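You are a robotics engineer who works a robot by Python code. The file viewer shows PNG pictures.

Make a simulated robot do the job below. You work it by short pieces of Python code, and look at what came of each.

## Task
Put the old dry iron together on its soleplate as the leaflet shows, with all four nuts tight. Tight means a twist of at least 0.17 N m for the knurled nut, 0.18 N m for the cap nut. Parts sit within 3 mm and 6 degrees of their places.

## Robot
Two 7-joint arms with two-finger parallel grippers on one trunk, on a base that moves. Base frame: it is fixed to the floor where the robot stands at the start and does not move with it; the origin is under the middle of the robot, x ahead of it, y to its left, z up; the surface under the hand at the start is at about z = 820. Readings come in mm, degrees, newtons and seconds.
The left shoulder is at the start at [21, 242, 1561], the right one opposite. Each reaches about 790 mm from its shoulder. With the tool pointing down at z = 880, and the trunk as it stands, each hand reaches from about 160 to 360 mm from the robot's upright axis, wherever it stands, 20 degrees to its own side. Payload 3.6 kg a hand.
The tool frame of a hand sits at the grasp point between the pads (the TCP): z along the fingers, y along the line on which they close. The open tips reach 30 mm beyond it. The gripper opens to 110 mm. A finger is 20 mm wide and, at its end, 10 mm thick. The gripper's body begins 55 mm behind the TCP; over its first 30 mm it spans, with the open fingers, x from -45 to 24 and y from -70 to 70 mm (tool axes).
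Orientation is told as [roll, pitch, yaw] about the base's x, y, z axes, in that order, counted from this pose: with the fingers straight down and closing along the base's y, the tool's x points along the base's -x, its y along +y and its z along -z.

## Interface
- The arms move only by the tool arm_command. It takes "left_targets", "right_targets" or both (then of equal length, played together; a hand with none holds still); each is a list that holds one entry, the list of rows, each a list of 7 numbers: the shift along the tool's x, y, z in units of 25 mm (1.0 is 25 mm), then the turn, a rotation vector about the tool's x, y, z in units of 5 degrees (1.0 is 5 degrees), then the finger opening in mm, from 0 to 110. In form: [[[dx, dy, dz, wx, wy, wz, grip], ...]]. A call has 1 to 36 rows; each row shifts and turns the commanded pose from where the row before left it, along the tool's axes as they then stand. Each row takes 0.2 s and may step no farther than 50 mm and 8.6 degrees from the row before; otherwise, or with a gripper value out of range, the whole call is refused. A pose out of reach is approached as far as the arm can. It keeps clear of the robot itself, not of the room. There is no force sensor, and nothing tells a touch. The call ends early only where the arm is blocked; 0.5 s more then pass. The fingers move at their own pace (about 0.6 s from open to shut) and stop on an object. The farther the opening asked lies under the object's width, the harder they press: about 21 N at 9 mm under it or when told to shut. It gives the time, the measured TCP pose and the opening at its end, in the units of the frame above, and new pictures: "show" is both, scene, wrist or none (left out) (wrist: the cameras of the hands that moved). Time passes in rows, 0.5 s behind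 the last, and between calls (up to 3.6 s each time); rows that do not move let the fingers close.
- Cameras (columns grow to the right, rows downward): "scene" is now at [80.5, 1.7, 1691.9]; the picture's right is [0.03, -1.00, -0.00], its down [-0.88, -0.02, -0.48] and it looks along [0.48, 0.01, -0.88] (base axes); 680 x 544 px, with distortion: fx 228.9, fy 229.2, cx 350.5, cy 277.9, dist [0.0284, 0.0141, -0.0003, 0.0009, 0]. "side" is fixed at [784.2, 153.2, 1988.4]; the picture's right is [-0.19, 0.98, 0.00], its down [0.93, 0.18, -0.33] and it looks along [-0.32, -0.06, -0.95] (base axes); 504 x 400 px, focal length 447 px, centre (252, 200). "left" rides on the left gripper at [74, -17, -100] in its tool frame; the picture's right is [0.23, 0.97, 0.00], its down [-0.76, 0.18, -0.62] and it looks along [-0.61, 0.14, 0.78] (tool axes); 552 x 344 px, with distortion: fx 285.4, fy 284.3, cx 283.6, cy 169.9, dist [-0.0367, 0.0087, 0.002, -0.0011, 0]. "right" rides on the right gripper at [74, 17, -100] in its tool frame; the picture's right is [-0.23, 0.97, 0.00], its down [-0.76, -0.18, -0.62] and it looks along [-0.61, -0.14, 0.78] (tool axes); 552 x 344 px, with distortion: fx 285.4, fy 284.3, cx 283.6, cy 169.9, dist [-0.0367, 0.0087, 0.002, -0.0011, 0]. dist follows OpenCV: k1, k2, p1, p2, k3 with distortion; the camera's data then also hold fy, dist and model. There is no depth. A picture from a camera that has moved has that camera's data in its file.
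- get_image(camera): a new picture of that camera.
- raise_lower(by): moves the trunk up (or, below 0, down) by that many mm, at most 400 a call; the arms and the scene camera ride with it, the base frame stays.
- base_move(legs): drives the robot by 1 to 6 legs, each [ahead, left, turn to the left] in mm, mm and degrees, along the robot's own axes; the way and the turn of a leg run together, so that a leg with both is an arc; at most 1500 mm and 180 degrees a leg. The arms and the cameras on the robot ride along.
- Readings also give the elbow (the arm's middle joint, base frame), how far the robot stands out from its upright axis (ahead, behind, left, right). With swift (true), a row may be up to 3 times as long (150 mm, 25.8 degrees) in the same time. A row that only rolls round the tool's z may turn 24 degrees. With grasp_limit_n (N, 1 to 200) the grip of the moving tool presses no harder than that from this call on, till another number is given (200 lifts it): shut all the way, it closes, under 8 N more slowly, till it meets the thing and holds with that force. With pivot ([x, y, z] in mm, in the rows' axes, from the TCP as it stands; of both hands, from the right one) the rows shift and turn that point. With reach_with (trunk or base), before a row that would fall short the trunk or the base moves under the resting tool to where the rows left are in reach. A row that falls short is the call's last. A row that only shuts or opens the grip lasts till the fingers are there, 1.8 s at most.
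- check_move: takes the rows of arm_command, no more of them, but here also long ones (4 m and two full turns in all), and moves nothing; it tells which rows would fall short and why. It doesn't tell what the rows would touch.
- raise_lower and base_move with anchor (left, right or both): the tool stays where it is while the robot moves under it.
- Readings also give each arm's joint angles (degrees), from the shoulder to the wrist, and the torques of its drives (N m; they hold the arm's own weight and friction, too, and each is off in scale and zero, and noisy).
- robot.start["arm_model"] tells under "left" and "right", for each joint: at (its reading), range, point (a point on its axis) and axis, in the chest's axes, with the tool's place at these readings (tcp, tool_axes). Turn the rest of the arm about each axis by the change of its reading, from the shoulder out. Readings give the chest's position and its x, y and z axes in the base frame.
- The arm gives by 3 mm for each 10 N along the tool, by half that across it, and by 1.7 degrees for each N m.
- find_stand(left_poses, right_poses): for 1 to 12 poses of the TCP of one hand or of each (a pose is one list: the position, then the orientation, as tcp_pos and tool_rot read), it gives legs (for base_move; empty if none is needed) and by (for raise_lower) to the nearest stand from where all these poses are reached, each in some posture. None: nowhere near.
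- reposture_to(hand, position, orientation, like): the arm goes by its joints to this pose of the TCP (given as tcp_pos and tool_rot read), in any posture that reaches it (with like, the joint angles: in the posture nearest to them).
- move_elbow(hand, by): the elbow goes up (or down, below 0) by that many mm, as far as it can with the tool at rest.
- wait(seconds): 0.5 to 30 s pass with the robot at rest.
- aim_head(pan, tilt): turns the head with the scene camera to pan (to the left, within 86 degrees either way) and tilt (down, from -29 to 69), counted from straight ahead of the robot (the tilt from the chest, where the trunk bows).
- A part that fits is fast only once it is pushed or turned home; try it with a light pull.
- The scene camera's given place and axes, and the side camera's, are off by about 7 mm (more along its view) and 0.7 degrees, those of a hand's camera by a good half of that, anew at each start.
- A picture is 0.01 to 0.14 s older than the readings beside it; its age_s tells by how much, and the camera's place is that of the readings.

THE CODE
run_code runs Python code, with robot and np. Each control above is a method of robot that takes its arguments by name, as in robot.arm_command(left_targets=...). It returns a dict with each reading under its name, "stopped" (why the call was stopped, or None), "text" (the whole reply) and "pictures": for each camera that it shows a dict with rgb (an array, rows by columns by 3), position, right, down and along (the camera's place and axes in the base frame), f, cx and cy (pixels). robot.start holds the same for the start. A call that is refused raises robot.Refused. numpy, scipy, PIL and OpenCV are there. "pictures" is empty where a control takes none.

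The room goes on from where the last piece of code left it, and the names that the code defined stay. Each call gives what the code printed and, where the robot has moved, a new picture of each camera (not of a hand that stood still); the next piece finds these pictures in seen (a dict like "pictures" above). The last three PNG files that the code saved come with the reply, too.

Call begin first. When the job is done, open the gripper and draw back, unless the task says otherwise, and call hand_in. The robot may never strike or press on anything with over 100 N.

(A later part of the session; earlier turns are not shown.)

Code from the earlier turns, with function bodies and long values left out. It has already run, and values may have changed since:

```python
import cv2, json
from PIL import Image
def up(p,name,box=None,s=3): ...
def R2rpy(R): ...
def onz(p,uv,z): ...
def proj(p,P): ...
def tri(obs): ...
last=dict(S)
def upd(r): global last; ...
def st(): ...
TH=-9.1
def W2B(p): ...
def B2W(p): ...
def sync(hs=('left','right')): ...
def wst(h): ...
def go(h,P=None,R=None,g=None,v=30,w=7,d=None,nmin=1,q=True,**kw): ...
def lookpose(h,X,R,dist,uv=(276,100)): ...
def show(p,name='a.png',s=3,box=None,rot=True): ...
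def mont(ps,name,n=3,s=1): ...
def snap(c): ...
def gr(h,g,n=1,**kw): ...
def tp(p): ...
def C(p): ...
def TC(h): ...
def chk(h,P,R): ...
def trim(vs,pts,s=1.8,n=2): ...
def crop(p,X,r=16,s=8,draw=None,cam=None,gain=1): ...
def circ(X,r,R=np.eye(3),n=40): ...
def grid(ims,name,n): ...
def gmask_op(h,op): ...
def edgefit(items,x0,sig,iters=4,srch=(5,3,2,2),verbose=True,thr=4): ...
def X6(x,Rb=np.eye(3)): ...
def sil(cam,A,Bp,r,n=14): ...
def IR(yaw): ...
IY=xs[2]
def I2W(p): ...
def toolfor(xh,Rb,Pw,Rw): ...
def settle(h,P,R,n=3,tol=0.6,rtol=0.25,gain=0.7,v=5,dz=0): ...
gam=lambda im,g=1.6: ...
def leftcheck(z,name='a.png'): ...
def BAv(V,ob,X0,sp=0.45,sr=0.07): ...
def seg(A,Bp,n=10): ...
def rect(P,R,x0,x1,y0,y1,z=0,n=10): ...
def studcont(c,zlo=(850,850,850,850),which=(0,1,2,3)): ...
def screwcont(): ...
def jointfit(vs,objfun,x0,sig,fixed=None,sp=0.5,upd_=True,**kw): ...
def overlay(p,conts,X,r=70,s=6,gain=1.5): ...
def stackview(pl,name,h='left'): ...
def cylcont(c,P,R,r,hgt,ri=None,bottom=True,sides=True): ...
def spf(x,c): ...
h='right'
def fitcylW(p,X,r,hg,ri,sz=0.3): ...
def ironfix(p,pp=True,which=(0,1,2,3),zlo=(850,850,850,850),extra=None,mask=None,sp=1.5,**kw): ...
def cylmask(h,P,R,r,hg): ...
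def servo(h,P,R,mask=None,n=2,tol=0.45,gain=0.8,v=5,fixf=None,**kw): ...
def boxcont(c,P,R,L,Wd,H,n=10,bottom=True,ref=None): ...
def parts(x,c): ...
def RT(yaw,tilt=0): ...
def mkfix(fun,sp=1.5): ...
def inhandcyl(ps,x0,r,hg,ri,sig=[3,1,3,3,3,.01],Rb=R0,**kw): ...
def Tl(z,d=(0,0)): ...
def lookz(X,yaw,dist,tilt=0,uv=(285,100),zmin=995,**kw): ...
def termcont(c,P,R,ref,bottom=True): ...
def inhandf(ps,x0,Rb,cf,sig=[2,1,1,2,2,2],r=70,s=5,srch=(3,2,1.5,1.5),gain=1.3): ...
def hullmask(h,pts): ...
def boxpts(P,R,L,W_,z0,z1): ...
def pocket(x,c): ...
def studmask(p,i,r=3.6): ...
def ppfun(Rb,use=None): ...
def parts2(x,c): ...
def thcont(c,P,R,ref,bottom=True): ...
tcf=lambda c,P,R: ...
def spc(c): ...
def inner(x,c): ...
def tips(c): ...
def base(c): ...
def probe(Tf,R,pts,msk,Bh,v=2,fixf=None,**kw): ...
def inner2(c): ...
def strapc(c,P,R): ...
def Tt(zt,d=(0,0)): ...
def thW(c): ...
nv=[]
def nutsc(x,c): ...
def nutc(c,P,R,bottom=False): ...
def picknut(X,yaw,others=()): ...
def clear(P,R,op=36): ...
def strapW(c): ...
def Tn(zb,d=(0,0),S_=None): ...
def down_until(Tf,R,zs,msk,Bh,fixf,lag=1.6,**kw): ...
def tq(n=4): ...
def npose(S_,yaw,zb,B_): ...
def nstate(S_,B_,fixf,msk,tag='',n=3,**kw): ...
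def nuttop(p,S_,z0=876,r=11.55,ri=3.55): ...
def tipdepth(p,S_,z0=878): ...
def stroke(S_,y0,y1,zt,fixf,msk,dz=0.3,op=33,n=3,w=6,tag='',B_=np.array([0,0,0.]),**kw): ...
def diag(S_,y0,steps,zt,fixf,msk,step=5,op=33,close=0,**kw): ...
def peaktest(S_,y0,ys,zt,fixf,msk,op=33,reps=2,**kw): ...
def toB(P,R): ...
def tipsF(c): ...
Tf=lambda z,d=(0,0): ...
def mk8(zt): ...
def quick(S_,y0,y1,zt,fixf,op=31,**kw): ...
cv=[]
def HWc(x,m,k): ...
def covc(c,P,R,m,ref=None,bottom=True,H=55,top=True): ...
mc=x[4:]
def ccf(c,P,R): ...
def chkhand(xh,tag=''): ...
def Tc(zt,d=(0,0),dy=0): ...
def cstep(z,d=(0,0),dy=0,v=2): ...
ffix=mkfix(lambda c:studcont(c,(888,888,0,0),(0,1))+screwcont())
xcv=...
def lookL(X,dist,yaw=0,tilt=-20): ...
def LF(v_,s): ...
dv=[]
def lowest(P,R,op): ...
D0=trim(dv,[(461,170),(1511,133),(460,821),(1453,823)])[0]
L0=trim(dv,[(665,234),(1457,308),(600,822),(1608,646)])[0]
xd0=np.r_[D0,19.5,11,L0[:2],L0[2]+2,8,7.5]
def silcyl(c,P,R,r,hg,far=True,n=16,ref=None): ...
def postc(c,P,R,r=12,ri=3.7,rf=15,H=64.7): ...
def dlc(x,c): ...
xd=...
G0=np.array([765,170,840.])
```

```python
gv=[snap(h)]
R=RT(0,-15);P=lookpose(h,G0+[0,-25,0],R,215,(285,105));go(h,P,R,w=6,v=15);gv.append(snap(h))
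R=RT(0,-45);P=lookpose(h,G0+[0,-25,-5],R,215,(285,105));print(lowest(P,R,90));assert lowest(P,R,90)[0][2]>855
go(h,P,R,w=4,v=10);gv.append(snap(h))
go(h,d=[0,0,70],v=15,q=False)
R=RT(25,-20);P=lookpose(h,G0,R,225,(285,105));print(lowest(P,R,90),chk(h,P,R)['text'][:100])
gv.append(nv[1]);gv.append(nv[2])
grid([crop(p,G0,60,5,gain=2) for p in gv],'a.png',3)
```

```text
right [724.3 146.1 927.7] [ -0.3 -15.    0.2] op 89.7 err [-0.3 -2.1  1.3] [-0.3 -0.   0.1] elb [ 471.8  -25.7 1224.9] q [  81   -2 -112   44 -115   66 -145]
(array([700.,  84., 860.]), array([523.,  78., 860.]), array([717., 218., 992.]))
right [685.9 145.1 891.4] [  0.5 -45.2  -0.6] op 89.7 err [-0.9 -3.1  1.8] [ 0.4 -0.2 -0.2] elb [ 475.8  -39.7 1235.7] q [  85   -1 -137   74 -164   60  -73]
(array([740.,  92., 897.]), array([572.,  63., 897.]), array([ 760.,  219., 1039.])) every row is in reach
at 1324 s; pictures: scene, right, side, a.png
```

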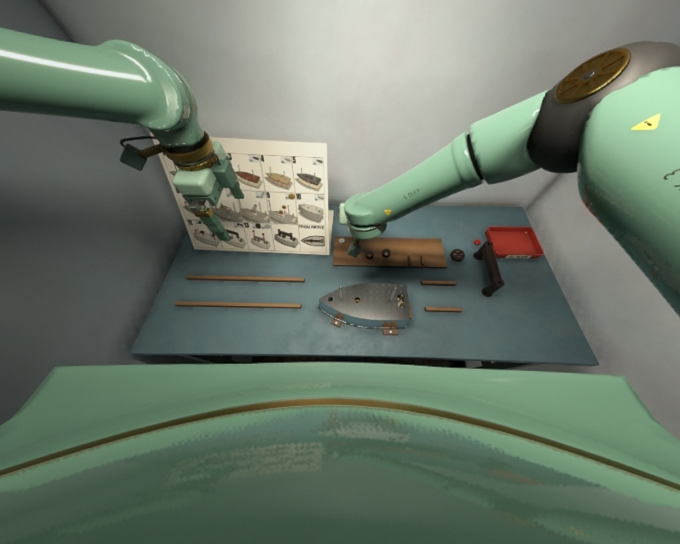

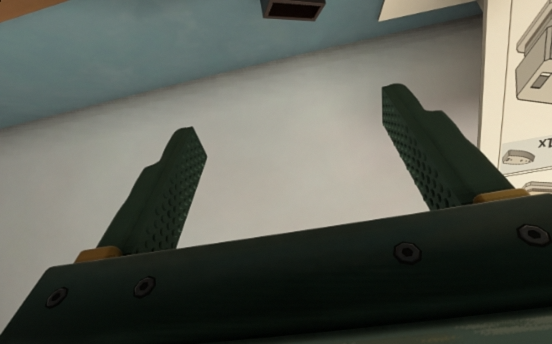

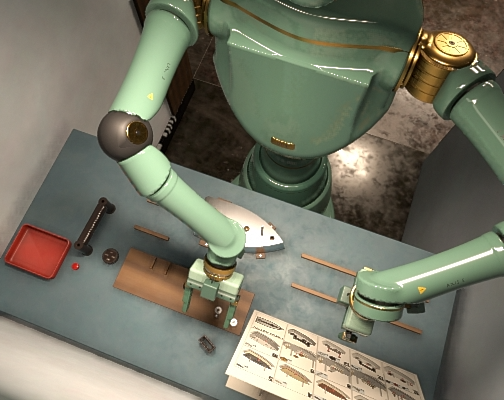

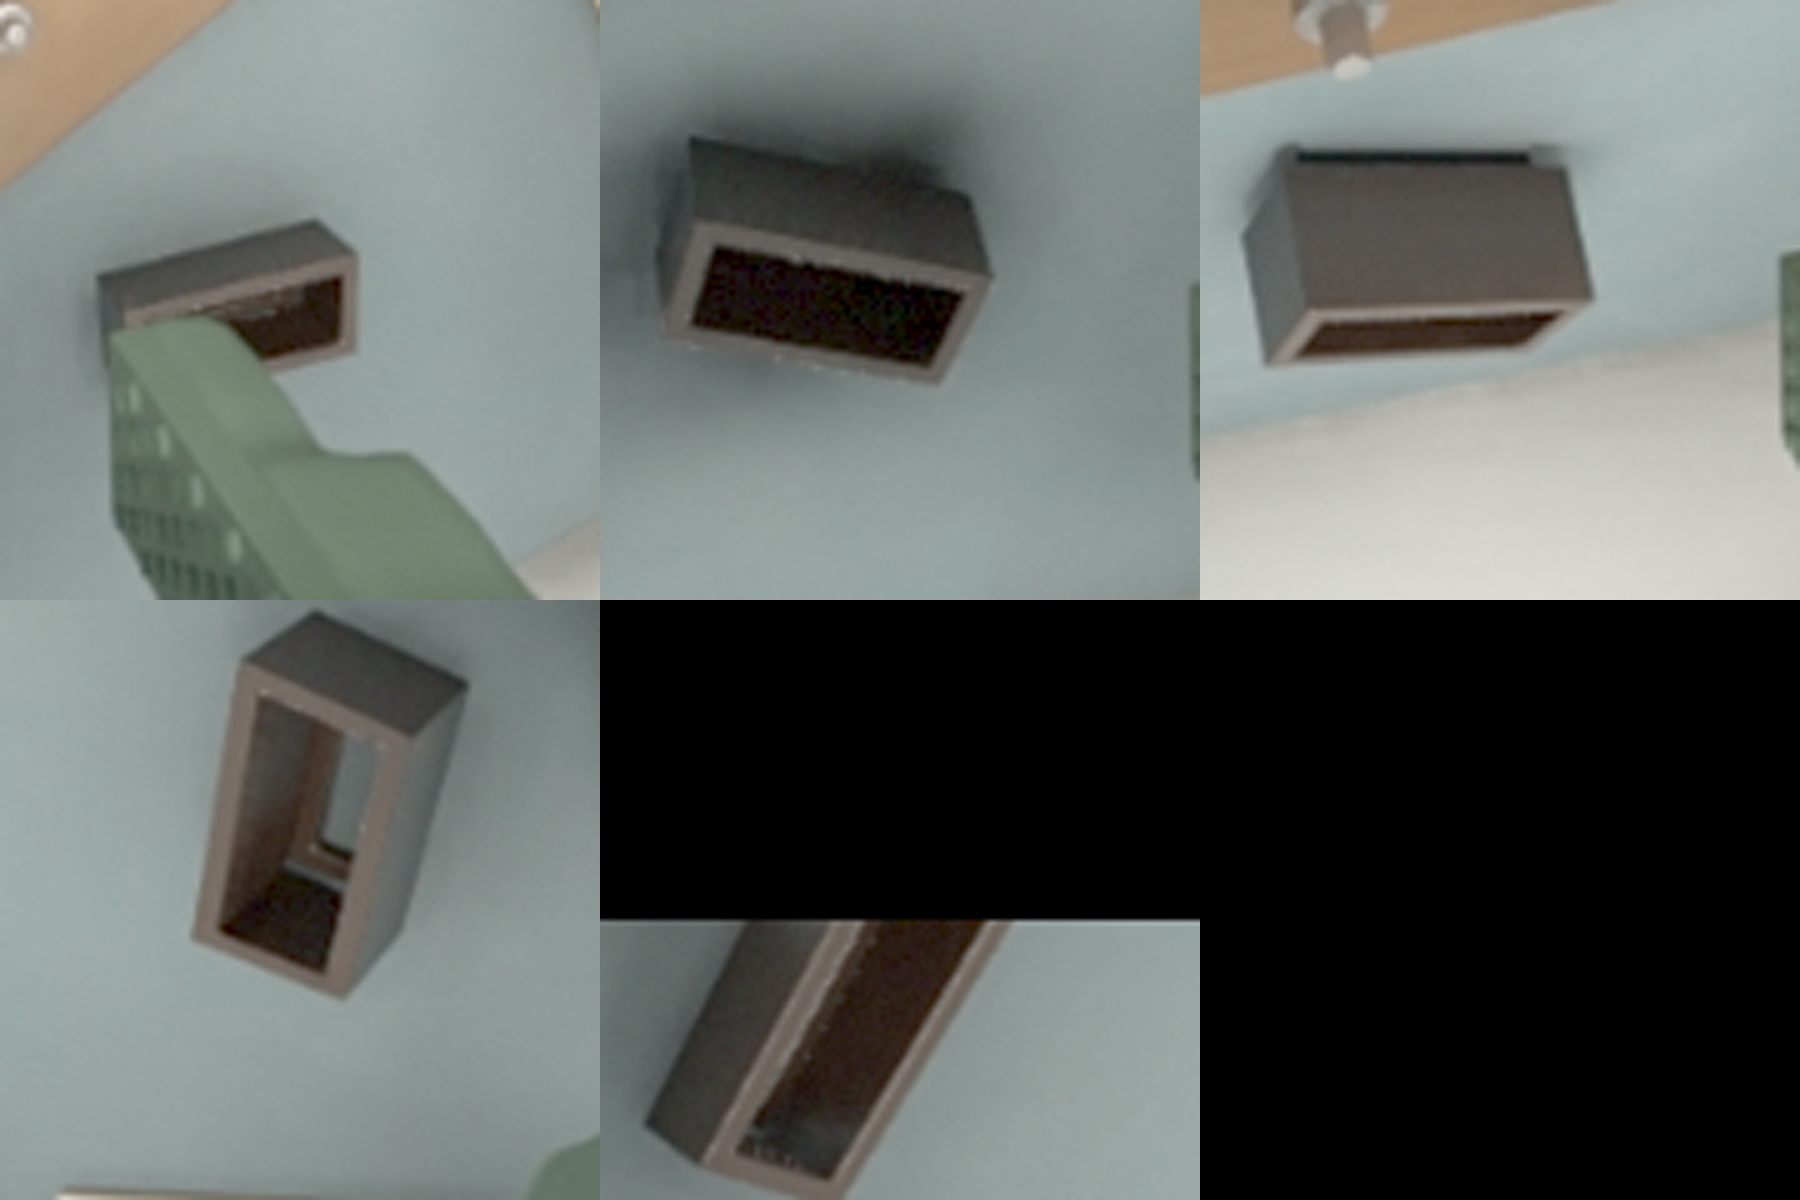

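```python
def cpx(p,X,r,s,x,y):
    uv=np.round(proj(C(p),np.array(X,float)));return np.array([uv[0]-r+(x%(2*r*s)+.5)/s-.5,uv[1]-r+(y%(2*r*s)+.5)/s-.5])
def tric(pts):return tri([(C(gv[int(y//600)*3+int(x//600)]),cpx(gv[int(y//600)*3+int(x//600)],G0,60,5,x,y)) for x,y in pts])
A=tric([(695,222),(1308,303),(413,737),(703,1160)]);B=tric([(357,253),(992,275),(1593,298),(345,998)]);Cc=tric([(355,350),(940,383),(192,938)]);D=tric([(665,337),(1267,366),(242,660)])
Ab=tric([(97,273),(692,138),(1284,168),(468,686),(647,1123)]);Bb=tric([(318,220),(967,193),(1563,168)])
for n,q in zip('A B C D Ab Bb'.split(),(A,B,Cc,D,Ab,Bb)):print(n,q)
ctr=(A[0]+B[0]+Cc[0]+D[0])/4;d=(B[0]-A[0]+Cc[0]-D[0])/2;gy=np.degrees(np.arctan2(d[1],d[0]));print(ctr,gy,np.linalg.norm(d),np.linalg.norm(A[0]-D[0]))
def gc(c,P,R,m,ref,spig=False):
    o=boxcont(c,P,R,m[0],m[1],m[2],ref=ref)+rect(P,R,-m[3]/2,m[3]/2,-m[4]/2,m[4]/2)
    return o
gref=(ctr,IR(gy),44,22)
x=jointfit(gv,lambda x,c:gc(c,x[:3],IR(x[3]),x[4:9],gref),np.r_[ctr,gy,np.linalg.norm(d),np.linalg.norm(A[0]-D[0]),A[0][2]-Ab[0][2],38,16],np.r_[1,1,1,2,1,1,1,1,1],sp=.4,srch=(3,2,1.5,1.5),thr=3)
xg=x[:4];mg=x[4:9]
sp_=lambda:rect(xg[:3]-[0,0,mg[2]+4],IR(xg[3]),-17.2,17.2,-7.2,7.2)
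grid([overlay(p,gc(C(p),xg[:3],IR(xg[3]),mg,gref)+(sp_() if i==2 else []),G0,60,5,gain=2) for i,p in enumerate(gv)],'a.png',3)
```

```text
A (array([743.1, 145.6, 842.8]), [1.1, 0.7, 1.5, 1.2])
B (array([761. , 181.9, 843.9]), [0.6, 0.3, 0.3, 0.6])
C (array([778. , 173.3, 844.4]), [0.5, 0.5, 0.4])
D (array([759.5, 136.9, 844. ]), [0.4, 0.3, 0.3])
Ab (array([742.8, 145.6, 824.6]), [0.7, 0.2, 0.6, 1.1, 0.9])
Bb (array([761.9, 181.8, 824.2]), [0.4, 0.8, 0.4])
[760.4 159.4 843.8] 63.441383807413395 40.64912325556488 18.58844802418514
jointfit [760.62, 159.37, 844.09, 62.87, 41.61, 19.62, 19.85, 35.96, 13.86] views [-0.0, 0.6, -0.1, 0.0, -0.0, 0.1, -0.0, 0.3, 0.0, 0.2, -0.3, -0.2, -0.3, -0.2, 0.1]
at 1324 s; pictures: a.png
```

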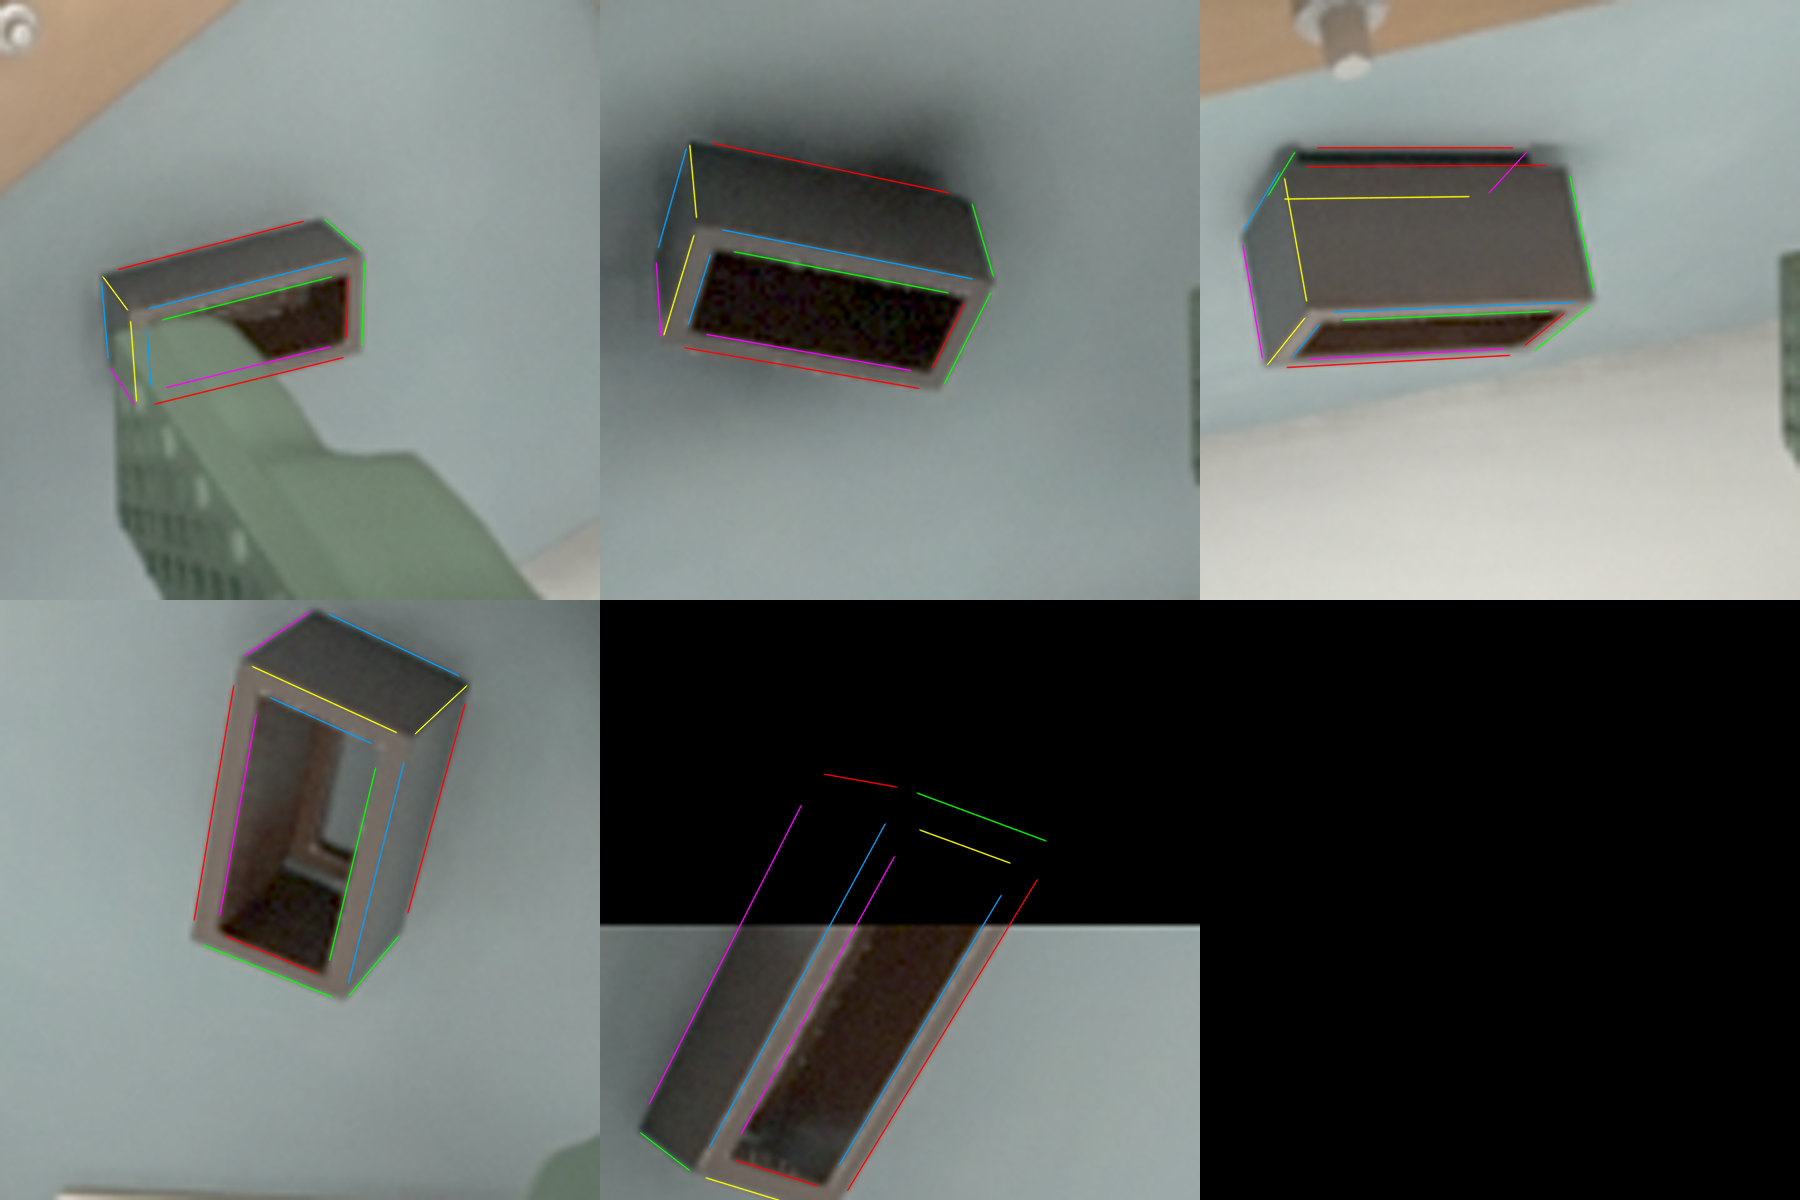

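```python
go(h,[620,80,1080],RT(-27,-8),w=5,v=20)
go('left',[540,390,1140])
r=upd(robot.base_move(legs=[[30,0,0]]));sync();st()
r=upd(robot.raise_lower(by=-70));sync();st();wst('left');wst(h)
RG=IR(xg[3]);R=RT(xg[3]-90,-8);Pg=xg[:3]-R@[0,0,15]
print(B2W(last['chest position']),Pg,lowest(Pg,R,54),chk(h,Pg,R)['text'][:300])
```

```text
right [ 619.5   76.4 1080.4] [ -0.2  -8.  -27. ] op 89.7 err [-0.5 -3.6  0.4] [-0.2  0.1 -0. ] elb [ 467.  -143.8 1384.4] q [ 111   19 -121   94 -104   78 -105]
left [ 539.4  392.2 1139.2] [ -0.2  -0.2 -89.9] op 110.0 err [-0.6  2.2 -0.8] [-0.2  0.2  0.1] elb [ 387.3  628.5 1394. ] q [ 119   47 -117  116  130  -91    0]
left [623.3, 296.6, 1139.4] [-0.2, -0.2, -99.0] 110.0 [118.9, 47.1, -116.6, 115.6, 129.7, -90.9, 0.0] elb [509.7, 555.6, 1392.2]
right [654.0, -26.2, 1080.2] [-0.2, -8.0, -36.1] 89.7 [111.3, 18.9, -120.9, 94.0, -104.1, 77.8, -104.6] elb [466.9, -219.3, 1382.1]
t 1328.9 base [189.3, 153.2, -9.3] chest [208.9, 146.2, 1306.5] [0.9854, -0.159, -0.0616] [-419.0, 344.0] [529.0, 319.0, 525.0, 392.0]
left [624.7, 296.3, 1070.2] [-0.2, -0.2, -99.0] 110.0 [112.1, 51.1, -104.1, 119.4, 129.4, -100.8, 7.9] elb [525.4, 566.5, 1287.6]
right [653.1, -26.1, 1010.8] [-0.1, -8.1, -36.1] 89.7 [113.9, 20.5, -119.6, 98.4, -106.6, 79.0, -101.7] elb [478.8, -229.3, 1312.8]
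t 1330.3 base [189.3, 153.2, -9.3] chest [224.2, 143.5, 1235.7] [0.9816, -0.1584, -0.1065] [-349.0, 414.0] [528.0, 319.0, 535.0, 398.0]
left [ 570.   391.4 1070.2] [ -0.2  -0.2 -89.9] op 110.0 err [0. 0. 0.] [0. 0. 0.] elb [ 429.2  642.5 1287.6] q [ 112   51 -104  119  129 -101    8]
right [ 649.    77.5 1010.8] [ -0.1  -8.1 -27. ] op 89.7 err [0. 0. 0.] [0. 0. 0.] elb [ 509.  -150.7 1312.8] q [ 114   20 -120   98 -107   79 -102]
[ 198.7  177.2 1235.7] [758.8 160.3 858.9] (array([731., 123., 828.]), array([653.,  87., 828.]), array([813., 247., 982.])) every row is in reach
at 1330 s; pictures: scene, right, left, side
```

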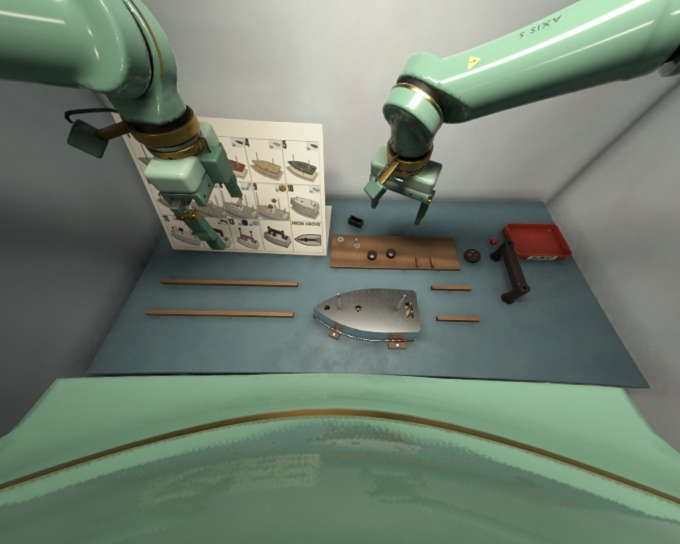

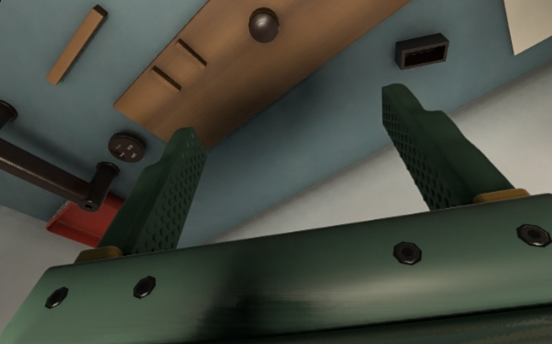

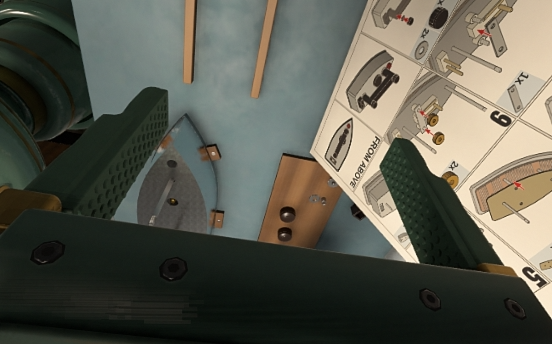

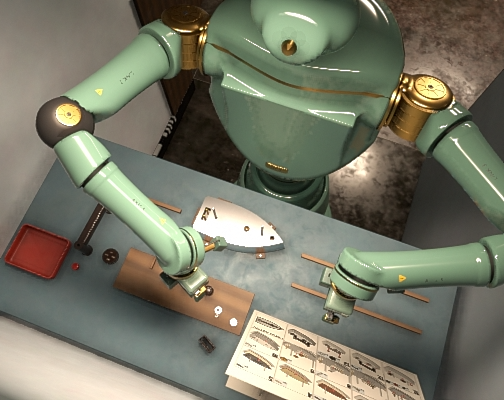

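```python
print('leaflet front foot',tri([(C(nv[0]),np.array([310,233])/1.8),(C(nv[1]),np.array([1527-994,325])/1.8)]),'rear foot',onz(C(nv[1]),np.array([1119-994,308])/1.8,820.3))
R=RT(xg[3]-90,-5);Pg=xg[:3]-R@[0,0,15.5]
print(lowest(Pg,R,54),chk(h,Pg,R)['text'][:300])
gr(h,56)
gfix=mkfix(lambda c:gc(c,xg[:3],RG,mg,gref))
go(h,Pg+[-10,-15,75],R,v=15)
p=servo(h,Pg+[0,0,45],R,n=1,v=10,fixf=gfix,srch=(6,3,1.5,1.5),thr=3)
p=servo(h,Pg+[0,0,22],R,n=2,v=8,fixf=gfix,srch=(4,2,1.5,1.5),thr=3)
up(overlay(p,p['fx'],xg[:3],110,4,gain=2),'a.png',None,1);wst(h)
```

```text
leaflet front foot (array([642.3, 241.7, 821.6]), [0.9, 0.8]) rear foot [838.1 238.4 820.3]
(array([730., 123., 829.]), array([659.,  85., 829.]), array([816., 244., 986.])) every row is in reach
opening 56.0
right [749.8 144.3 934.9] [ -0.4  -4.9 -27.2] op 56.0 err [ 0.4 -0.7  0.4] [-0.3  0.3 -0.1] elb [ 529.8  -28.3 1219.3] q [  96   -2 -118   48  -98   80 -127]
fix [0.01, 0.19, -0.77] tool-cmd [1.38, 0.74, -0.81] [-0.27, 0.17, 0.06]
fix [0.06, -0.17, -0.25] tool-cmd [-0.4, 1.31, 0.2] [0.22, 0.26, 0.03]
fix [0.64, -0.71, -0.37] tool-cmd [0.11, 0.06, -0.16] [0.23, 0.2, -0.04]
right [758.9 160.8 881.8] [  0.2  -4.6 -27.2] op 56.0 err [-0.5  0.8  0.3] [ 0.4  0.3 -0. ] elb [ 512.7   24.5 1167.2] q [  86  -11 -119   28  -98   79 -136]
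at 1336 s; pictures: scene, right, side, a.png
```

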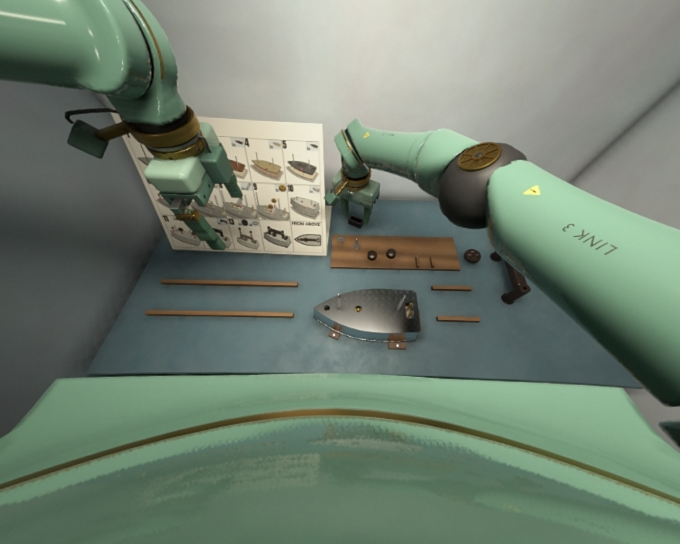

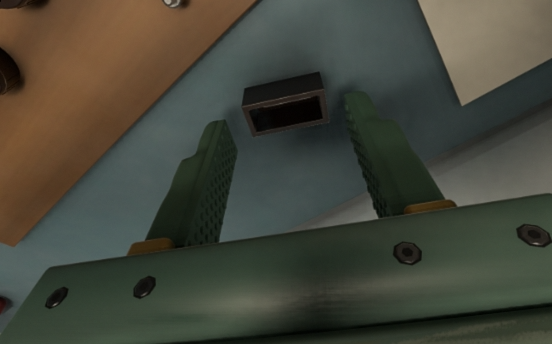

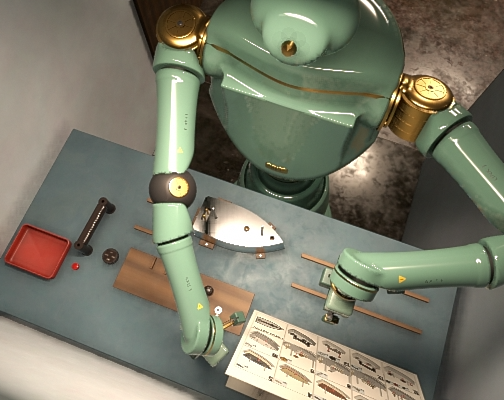

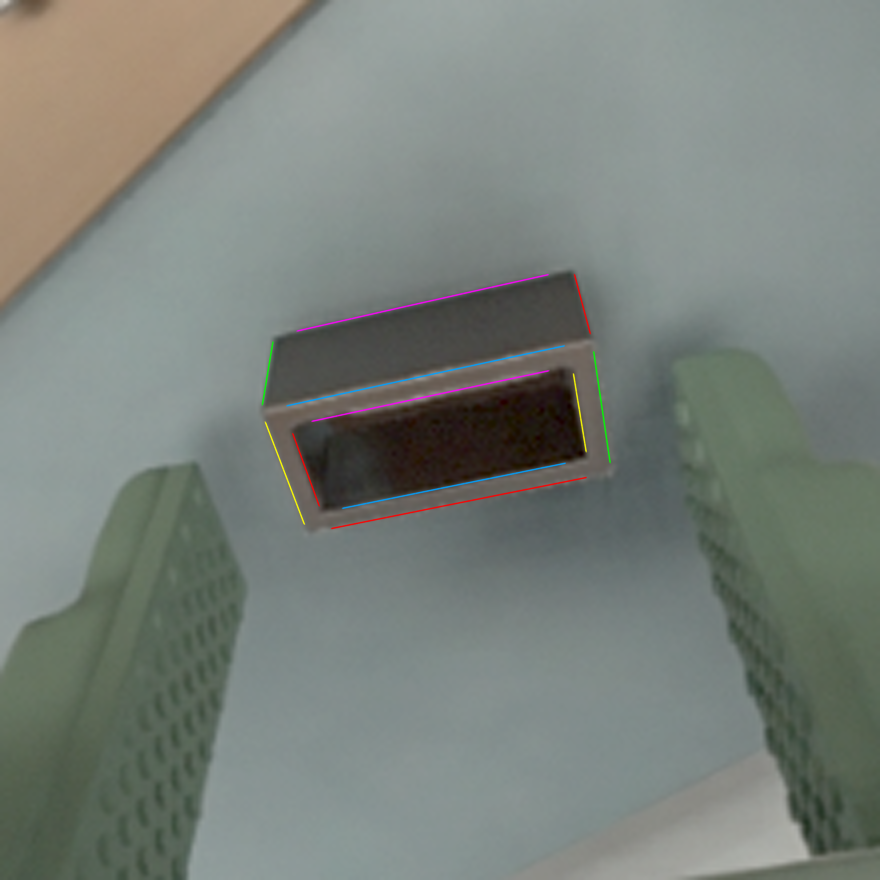

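```python
p=servo(h,Pg,R,n=2,v=6,fixf=gfix,srch=(3,2,1.5,1.5),thr=3)
P_,R_=tp(p);xt0=R_.T@(xg[:3]-P_);Rt=R.T@RG;print(xt0)
gr(h,0,grasp_limit_n=200);p1=snap(h)
go(h,d=[0,0,12],v=4,q=False);go(h,d=[-10,-40,30],v=10);p2=snap(h)
gcf=lambda c,P,R:gc(c,P,R,mg,(xt0,Rt,44,22))
xh,a=inhandf([p1],np.r_[xt0,0,0,0],Rt,gcf,gain=2)
xh,b=inhandf([p2],xh,Rt,gcf,gain=2)
go(h,[640,60,1000],v=15)
grid([a,b],'a.png',2)
```

```text
fix [0.11, -0.26, -1.22] tool-cmd [-0.18, -0.78, -0.64] [0.27, 0.2, -0.06]
fix [-0.4, -0.4, -0.81] tool-cmd [0.33, -0.16, 0.32] [-0.21, -0.38, -0.03]
[ 0.5 -0.  15.8]
opening 41.6
right [749.8 119.  902.5] [  0.1  -5.3 -27.2] op 41.6 err [ 0.4 -1.   1. ] [-0.  -0.3 -0.1] elb [ 531.   -43.1 1205.4] q [  93    1 -119   51 -100   76 -125]
edgefit [0.36, -0.12, 15.44, -0.57, -0.54, -0.11] n 58 med 0.17 sd [0.26, 0.09, 0.43, 0.71, 0.39, 0.48]
edgefit [0.06, -0.29, 15.91, -0.89, -0.38, -0.34] n 60 med 0.24 sd [0.29, 0.09, 0.44, 0.72, 0.47, 0.5]
right [636.5  60.  999.1] [  0.   -5.3 -27.2] op 41.6 err [-3.5  0.  -0.9] [-0.1 -0.3 -0.1] elb [ 505.8 -169.4 1305.7] q [ 113   24 -120  101 -106   78 -102]
at 1345 s; pictures: scene, right, side, a.png
```

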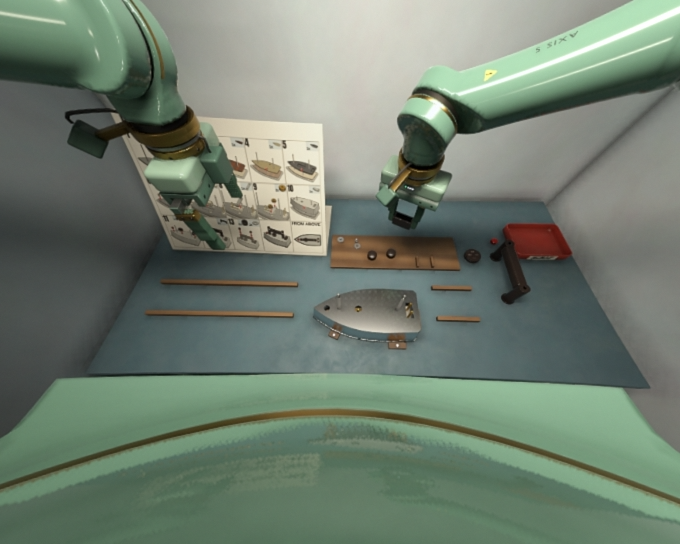

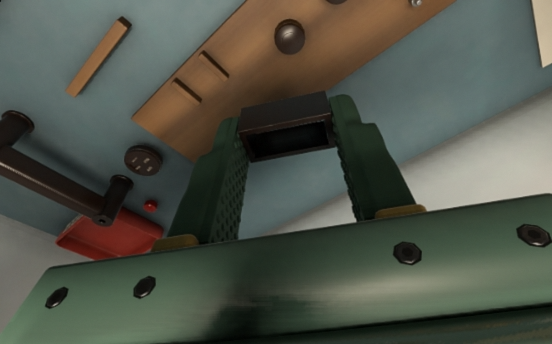

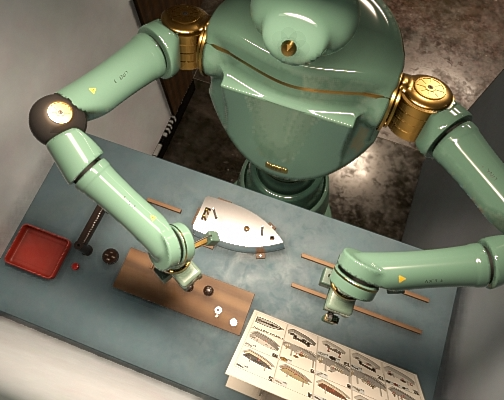

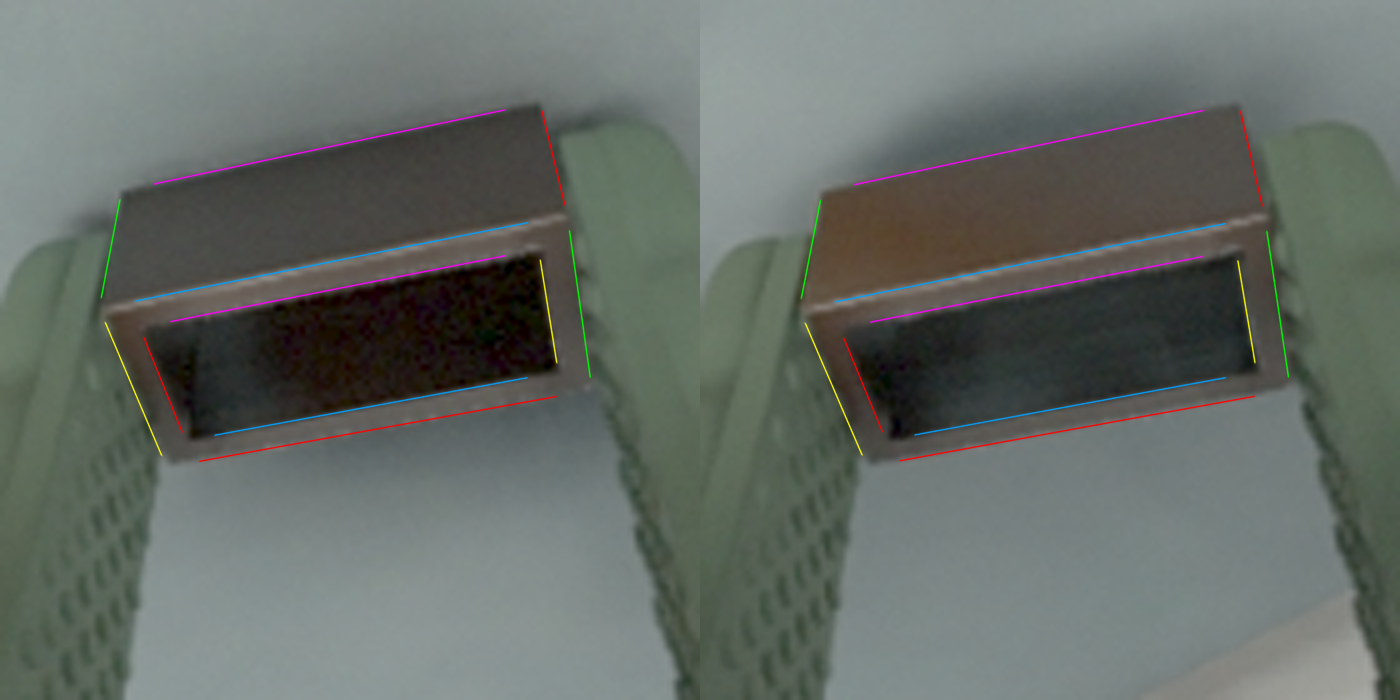

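```python
import inspect
sync()
print(wst())
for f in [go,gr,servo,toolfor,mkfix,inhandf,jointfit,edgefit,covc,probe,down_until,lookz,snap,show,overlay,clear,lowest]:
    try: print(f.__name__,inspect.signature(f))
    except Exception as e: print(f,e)
print(xh,Rt,mg)
```

```text
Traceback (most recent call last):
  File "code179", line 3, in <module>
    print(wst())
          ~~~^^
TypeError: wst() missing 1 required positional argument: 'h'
at 1345 s; pictures: none, as the robot has not moved
```

```python
print(wst('right'))
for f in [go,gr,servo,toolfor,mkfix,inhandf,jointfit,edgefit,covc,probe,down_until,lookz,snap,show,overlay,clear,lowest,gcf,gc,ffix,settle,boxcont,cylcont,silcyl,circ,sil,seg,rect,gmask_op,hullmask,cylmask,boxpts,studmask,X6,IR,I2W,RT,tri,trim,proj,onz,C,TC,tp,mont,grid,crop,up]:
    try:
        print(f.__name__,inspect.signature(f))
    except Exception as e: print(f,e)
print(xh,Rt,mg)
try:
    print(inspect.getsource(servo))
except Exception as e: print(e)
```

```text
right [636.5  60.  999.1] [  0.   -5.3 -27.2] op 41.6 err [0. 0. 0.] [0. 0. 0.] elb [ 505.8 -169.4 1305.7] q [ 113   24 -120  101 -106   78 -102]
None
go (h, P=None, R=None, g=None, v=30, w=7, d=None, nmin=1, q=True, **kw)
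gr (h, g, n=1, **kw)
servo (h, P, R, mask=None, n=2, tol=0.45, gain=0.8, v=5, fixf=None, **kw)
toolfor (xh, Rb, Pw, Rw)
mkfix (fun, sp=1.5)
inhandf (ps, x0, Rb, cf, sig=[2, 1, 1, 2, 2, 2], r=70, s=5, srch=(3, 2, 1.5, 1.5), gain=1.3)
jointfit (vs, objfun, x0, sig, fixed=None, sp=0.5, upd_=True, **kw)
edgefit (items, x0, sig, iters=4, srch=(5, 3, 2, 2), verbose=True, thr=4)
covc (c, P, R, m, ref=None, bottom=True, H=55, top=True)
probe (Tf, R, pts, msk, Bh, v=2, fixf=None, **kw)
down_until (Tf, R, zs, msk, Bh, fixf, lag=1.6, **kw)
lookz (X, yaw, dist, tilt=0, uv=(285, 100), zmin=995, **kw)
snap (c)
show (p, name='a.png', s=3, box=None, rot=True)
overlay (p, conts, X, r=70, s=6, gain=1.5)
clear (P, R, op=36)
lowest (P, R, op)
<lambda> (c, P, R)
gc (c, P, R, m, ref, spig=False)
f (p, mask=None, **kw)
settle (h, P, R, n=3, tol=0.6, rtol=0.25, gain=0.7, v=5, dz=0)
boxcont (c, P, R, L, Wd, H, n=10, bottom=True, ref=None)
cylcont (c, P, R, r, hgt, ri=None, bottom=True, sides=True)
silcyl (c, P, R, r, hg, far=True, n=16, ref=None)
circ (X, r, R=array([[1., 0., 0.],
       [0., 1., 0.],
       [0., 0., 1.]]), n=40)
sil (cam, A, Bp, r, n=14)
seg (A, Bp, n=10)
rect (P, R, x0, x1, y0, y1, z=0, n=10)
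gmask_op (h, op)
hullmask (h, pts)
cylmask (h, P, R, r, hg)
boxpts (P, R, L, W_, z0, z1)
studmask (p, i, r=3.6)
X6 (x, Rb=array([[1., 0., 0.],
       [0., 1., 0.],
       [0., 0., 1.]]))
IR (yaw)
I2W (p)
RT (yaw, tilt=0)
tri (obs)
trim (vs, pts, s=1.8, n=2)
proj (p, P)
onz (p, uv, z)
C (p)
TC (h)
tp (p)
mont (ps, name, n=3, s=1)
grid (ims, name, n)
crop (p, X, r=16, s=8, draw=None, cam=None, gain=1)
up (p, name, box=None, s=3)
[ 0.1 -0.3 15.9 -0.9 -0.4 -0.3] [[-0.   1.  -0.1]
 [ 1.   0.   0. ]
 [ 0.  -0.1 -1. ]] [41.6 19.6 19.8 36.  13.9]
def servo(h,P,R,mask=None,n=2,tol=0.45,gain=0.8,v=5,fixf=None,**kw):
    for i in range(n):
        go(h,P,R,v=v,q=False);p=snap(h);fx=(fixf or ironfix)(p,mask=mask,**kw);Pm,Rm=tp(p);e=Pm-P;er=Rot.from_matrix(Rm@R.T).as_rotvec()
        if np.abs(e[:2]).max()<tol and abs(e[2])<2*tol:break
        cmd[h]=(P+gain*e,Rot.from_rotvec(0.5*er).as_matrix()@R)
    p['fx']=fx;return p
at 1345 s; pictures: none, as the robot has not moved
```

```python
r=upd(robot.raise_lower(by=70));sync();wst('left');wst('right')
r=upd(robot.base_move(legs=[[-30,0,0]]));sync();wst('left');wst('right')
print({k:v for k,v in r.items() if 'base' in k or 'chest' in k})
p=snap('right');show(p,'a.png',2)
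```

```text
left [ 571.5  390.9 1139.2] [ -0.3  -0.2 -89.9] op 110.0 err [0. 0. 0.] [0. 0. 0.] elb [ 422.7  641.6 1342.7] q [ 103   50  -98  116  130 -106    8]
right [ 639.8   59.6 1068.7] [  0.   -5.2 -27.2] op 41.6 err [0. 0. 0.] [0. 0. 0.] elb [ 493.  -166.2 1367.8] q [ 108   24 -118   96 -106   80 -106]
left [ 541.6  391.7 1138.1] [ -0.3  -0.2 -89.9] op 110.0 err [0. 0. 0.] [0. 0. 0.] elb [ 389.8  641.4 1337.9] q [ 103   50  -98  116  129 -106    8]
right [ 609.8   60.2 1069.4] [  0.   -5.2 -27.2] op 41.6 err [0. 0. 0.] [0. 0. 0.] elb [ 458.1 -164.9 1369.5] q [ 108   24 -118   96 -106   80 -106]
{'chest position': [180.2, 151.3, 1305.1], 'chest axes': [[0.9852, -0.159, -0.0632], [0.1594, 0.9872, -0.0001], [0.0624, -0.01, 0.998]]}
at 1347 s; pictures: scene, right, left, side, a.png
```

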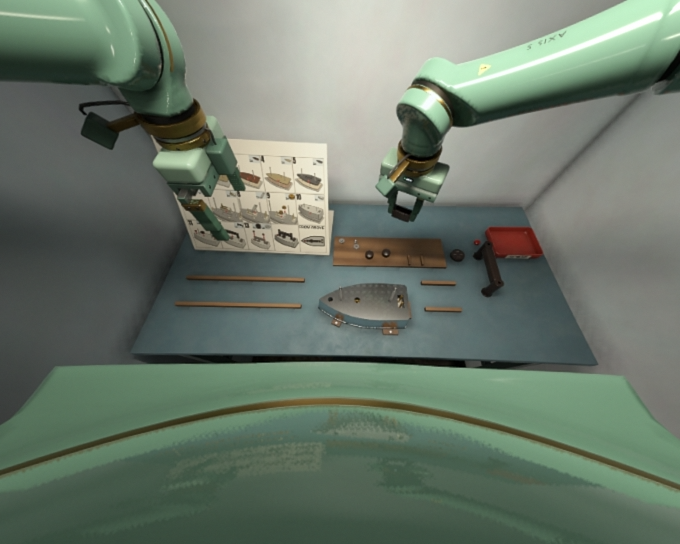

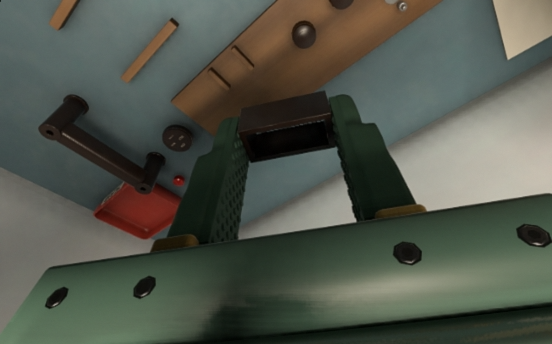

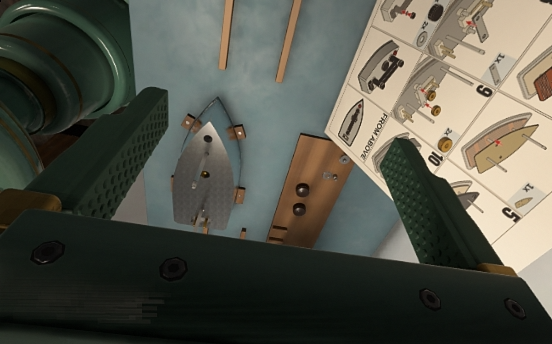

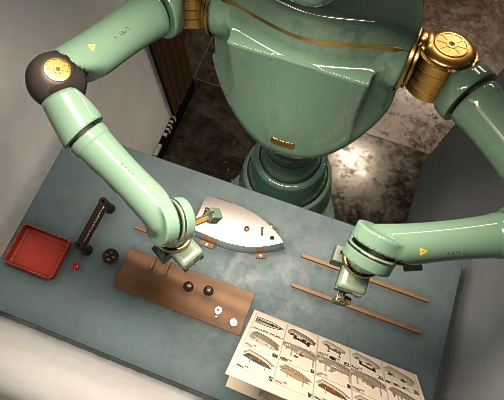

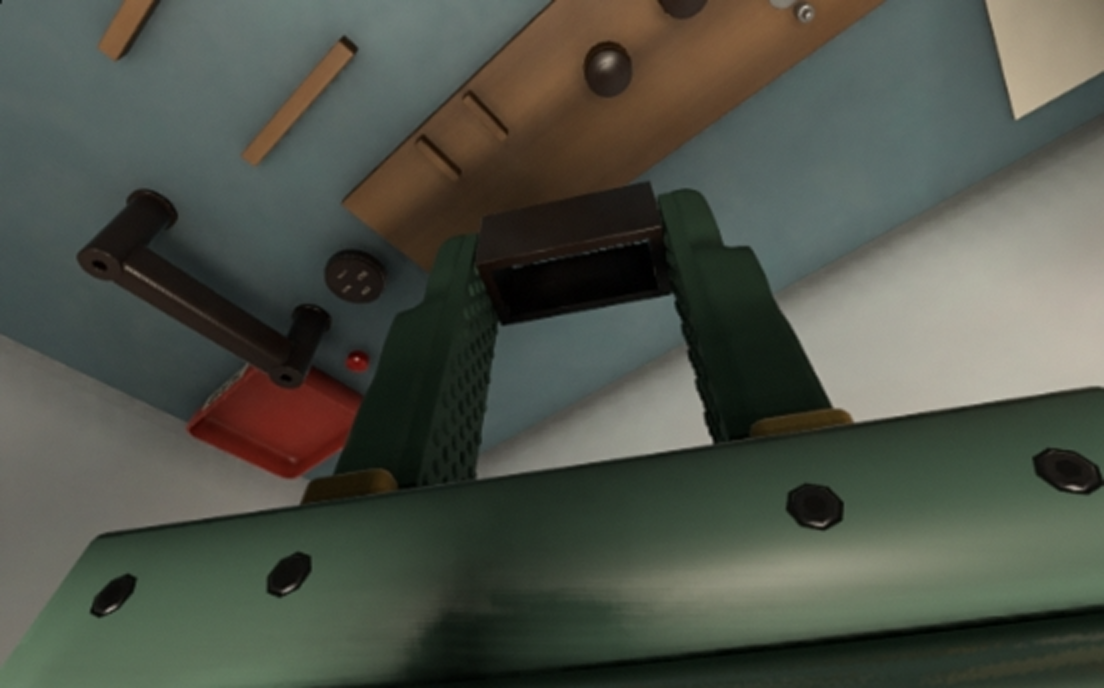

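```python
h='right'
ps=[snap(h),snap(h)]
xh,im=inhandf(ps,xh,Rt,gcf,r=60,s=6,gain=2);Image.fromarray(im).save('a.png')
Pc,Rc=X6(xcv,IR(IY))
SL=Pc+Rc@[(mc[5]+mc[6])/2,0,0];print(SL)
Rw=Rc@IR(-90)
def Tg(z,d=(0,0)):return toolfor(xh,Rt,SL+[d[0],d[1],mg[2]+z],Rw)[0]
Rg_=toolfor(xh,Rt,SL,Rw)[1];print(Tg(0),R2rpy(Rg_) if 'R2rpy' in globals() else Rg_)
for z in(100,40,20,0):print(z,clear(Tg(z),Rg_,42),lowest(Tg(z),Rg_,42))
print(chk(h,Tg(120),Rg_)['text'])
```

```text
edgefit [-0.66, -0.31, 16.61, -1.55, 1.55, -0.77] n 122 med 0.16 sd [0.18, 0.06, 0.31, 0.67, 0.23, 0.44]
[465.8  42.3 884. ]
[466.6  44.8 920.3] [ -1.6  -6.5 -91.3]
100 53.0 (array([506.,  52., 988.]), array([398.,   6., 988.]), array([ 540.,  159., 1145.]))
40 20.1 (array([506.,  52., 928.]), array([398.,   6., 928.]), array([ 540.,  159., 1085.]))
20 18.4 (array([506.,  52., 908.]), array([398.,   6., 908.]), array([ 540.,  159., 1065.]))
0 10.8 (array([506.,  52., 888.]), array([398.,   6., 888.]), array([ 540.,  159., 1045.]))
every row is in reach
at 1347 s; pictures: scene, side, a.png
```

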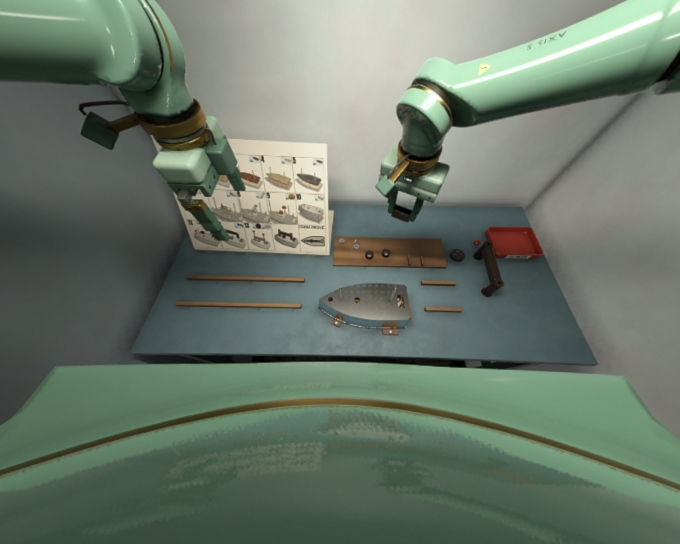

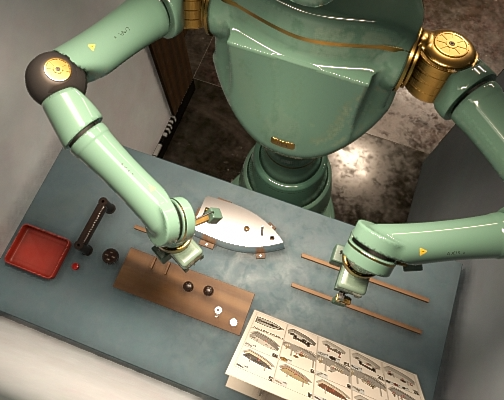

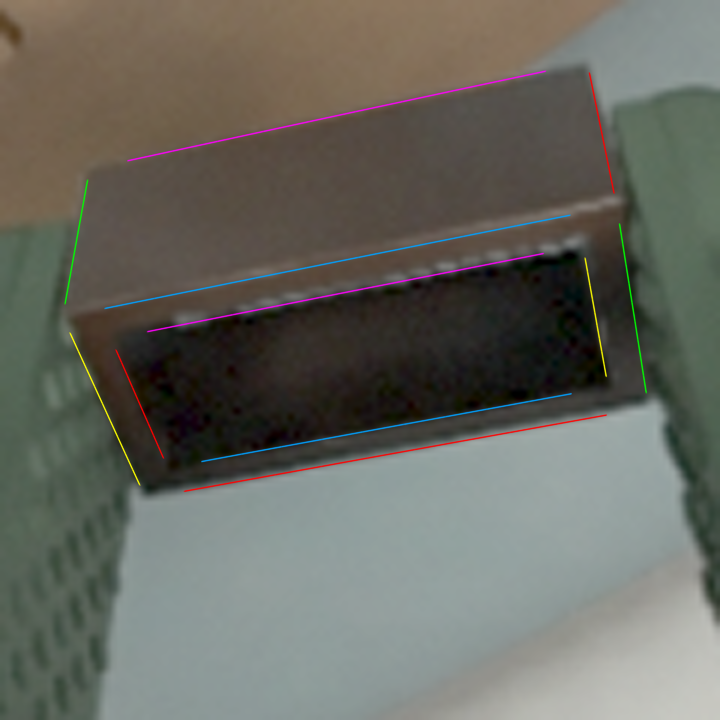

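```python
np.set_printoptions(precision=3,suppress=True)
print(Rt,X6(xh,Rt)[1])
go(h,Tg(120),Rg_)
go(h,Tg(50),Rg_,v=20)
p=snap(h);show(p,'a.png',3)
np.set_printoptions(precision=2,suppress=True)
```

```text
[[-0.     0.996 -0.087]
 [ 1.     0.     0.   ]
 [ 0.    -0.087 -0.996]] [[ 0.013  0.993 -0.114]
 [ 1.    -0.016 -0.026]
 [-0.027 -0.114 -0.993]]
right [ 465.385   45.983 1041.   ] [ -1.8  -6.6 -91.1] op 41.6 err [-1.199  1.151  0.711] [-0.118  0.191  0.182] elb [ 451.105 -202.503 1339.   ] q [ 103   31 -116  124 -119   89  -24]
right [467.558  43.799 970.3  ] [ -1.9  -6.6 -91. ] op 41.6 err [ 0.974 -1.033  0.011] [-0.116  0.29   0.271] elb [ 459.741 -188.764 1293.1  ] q [  94   28 -120  118 -126   83  -21]
at 1351 s; pictures: scene, right, side, a.png
```

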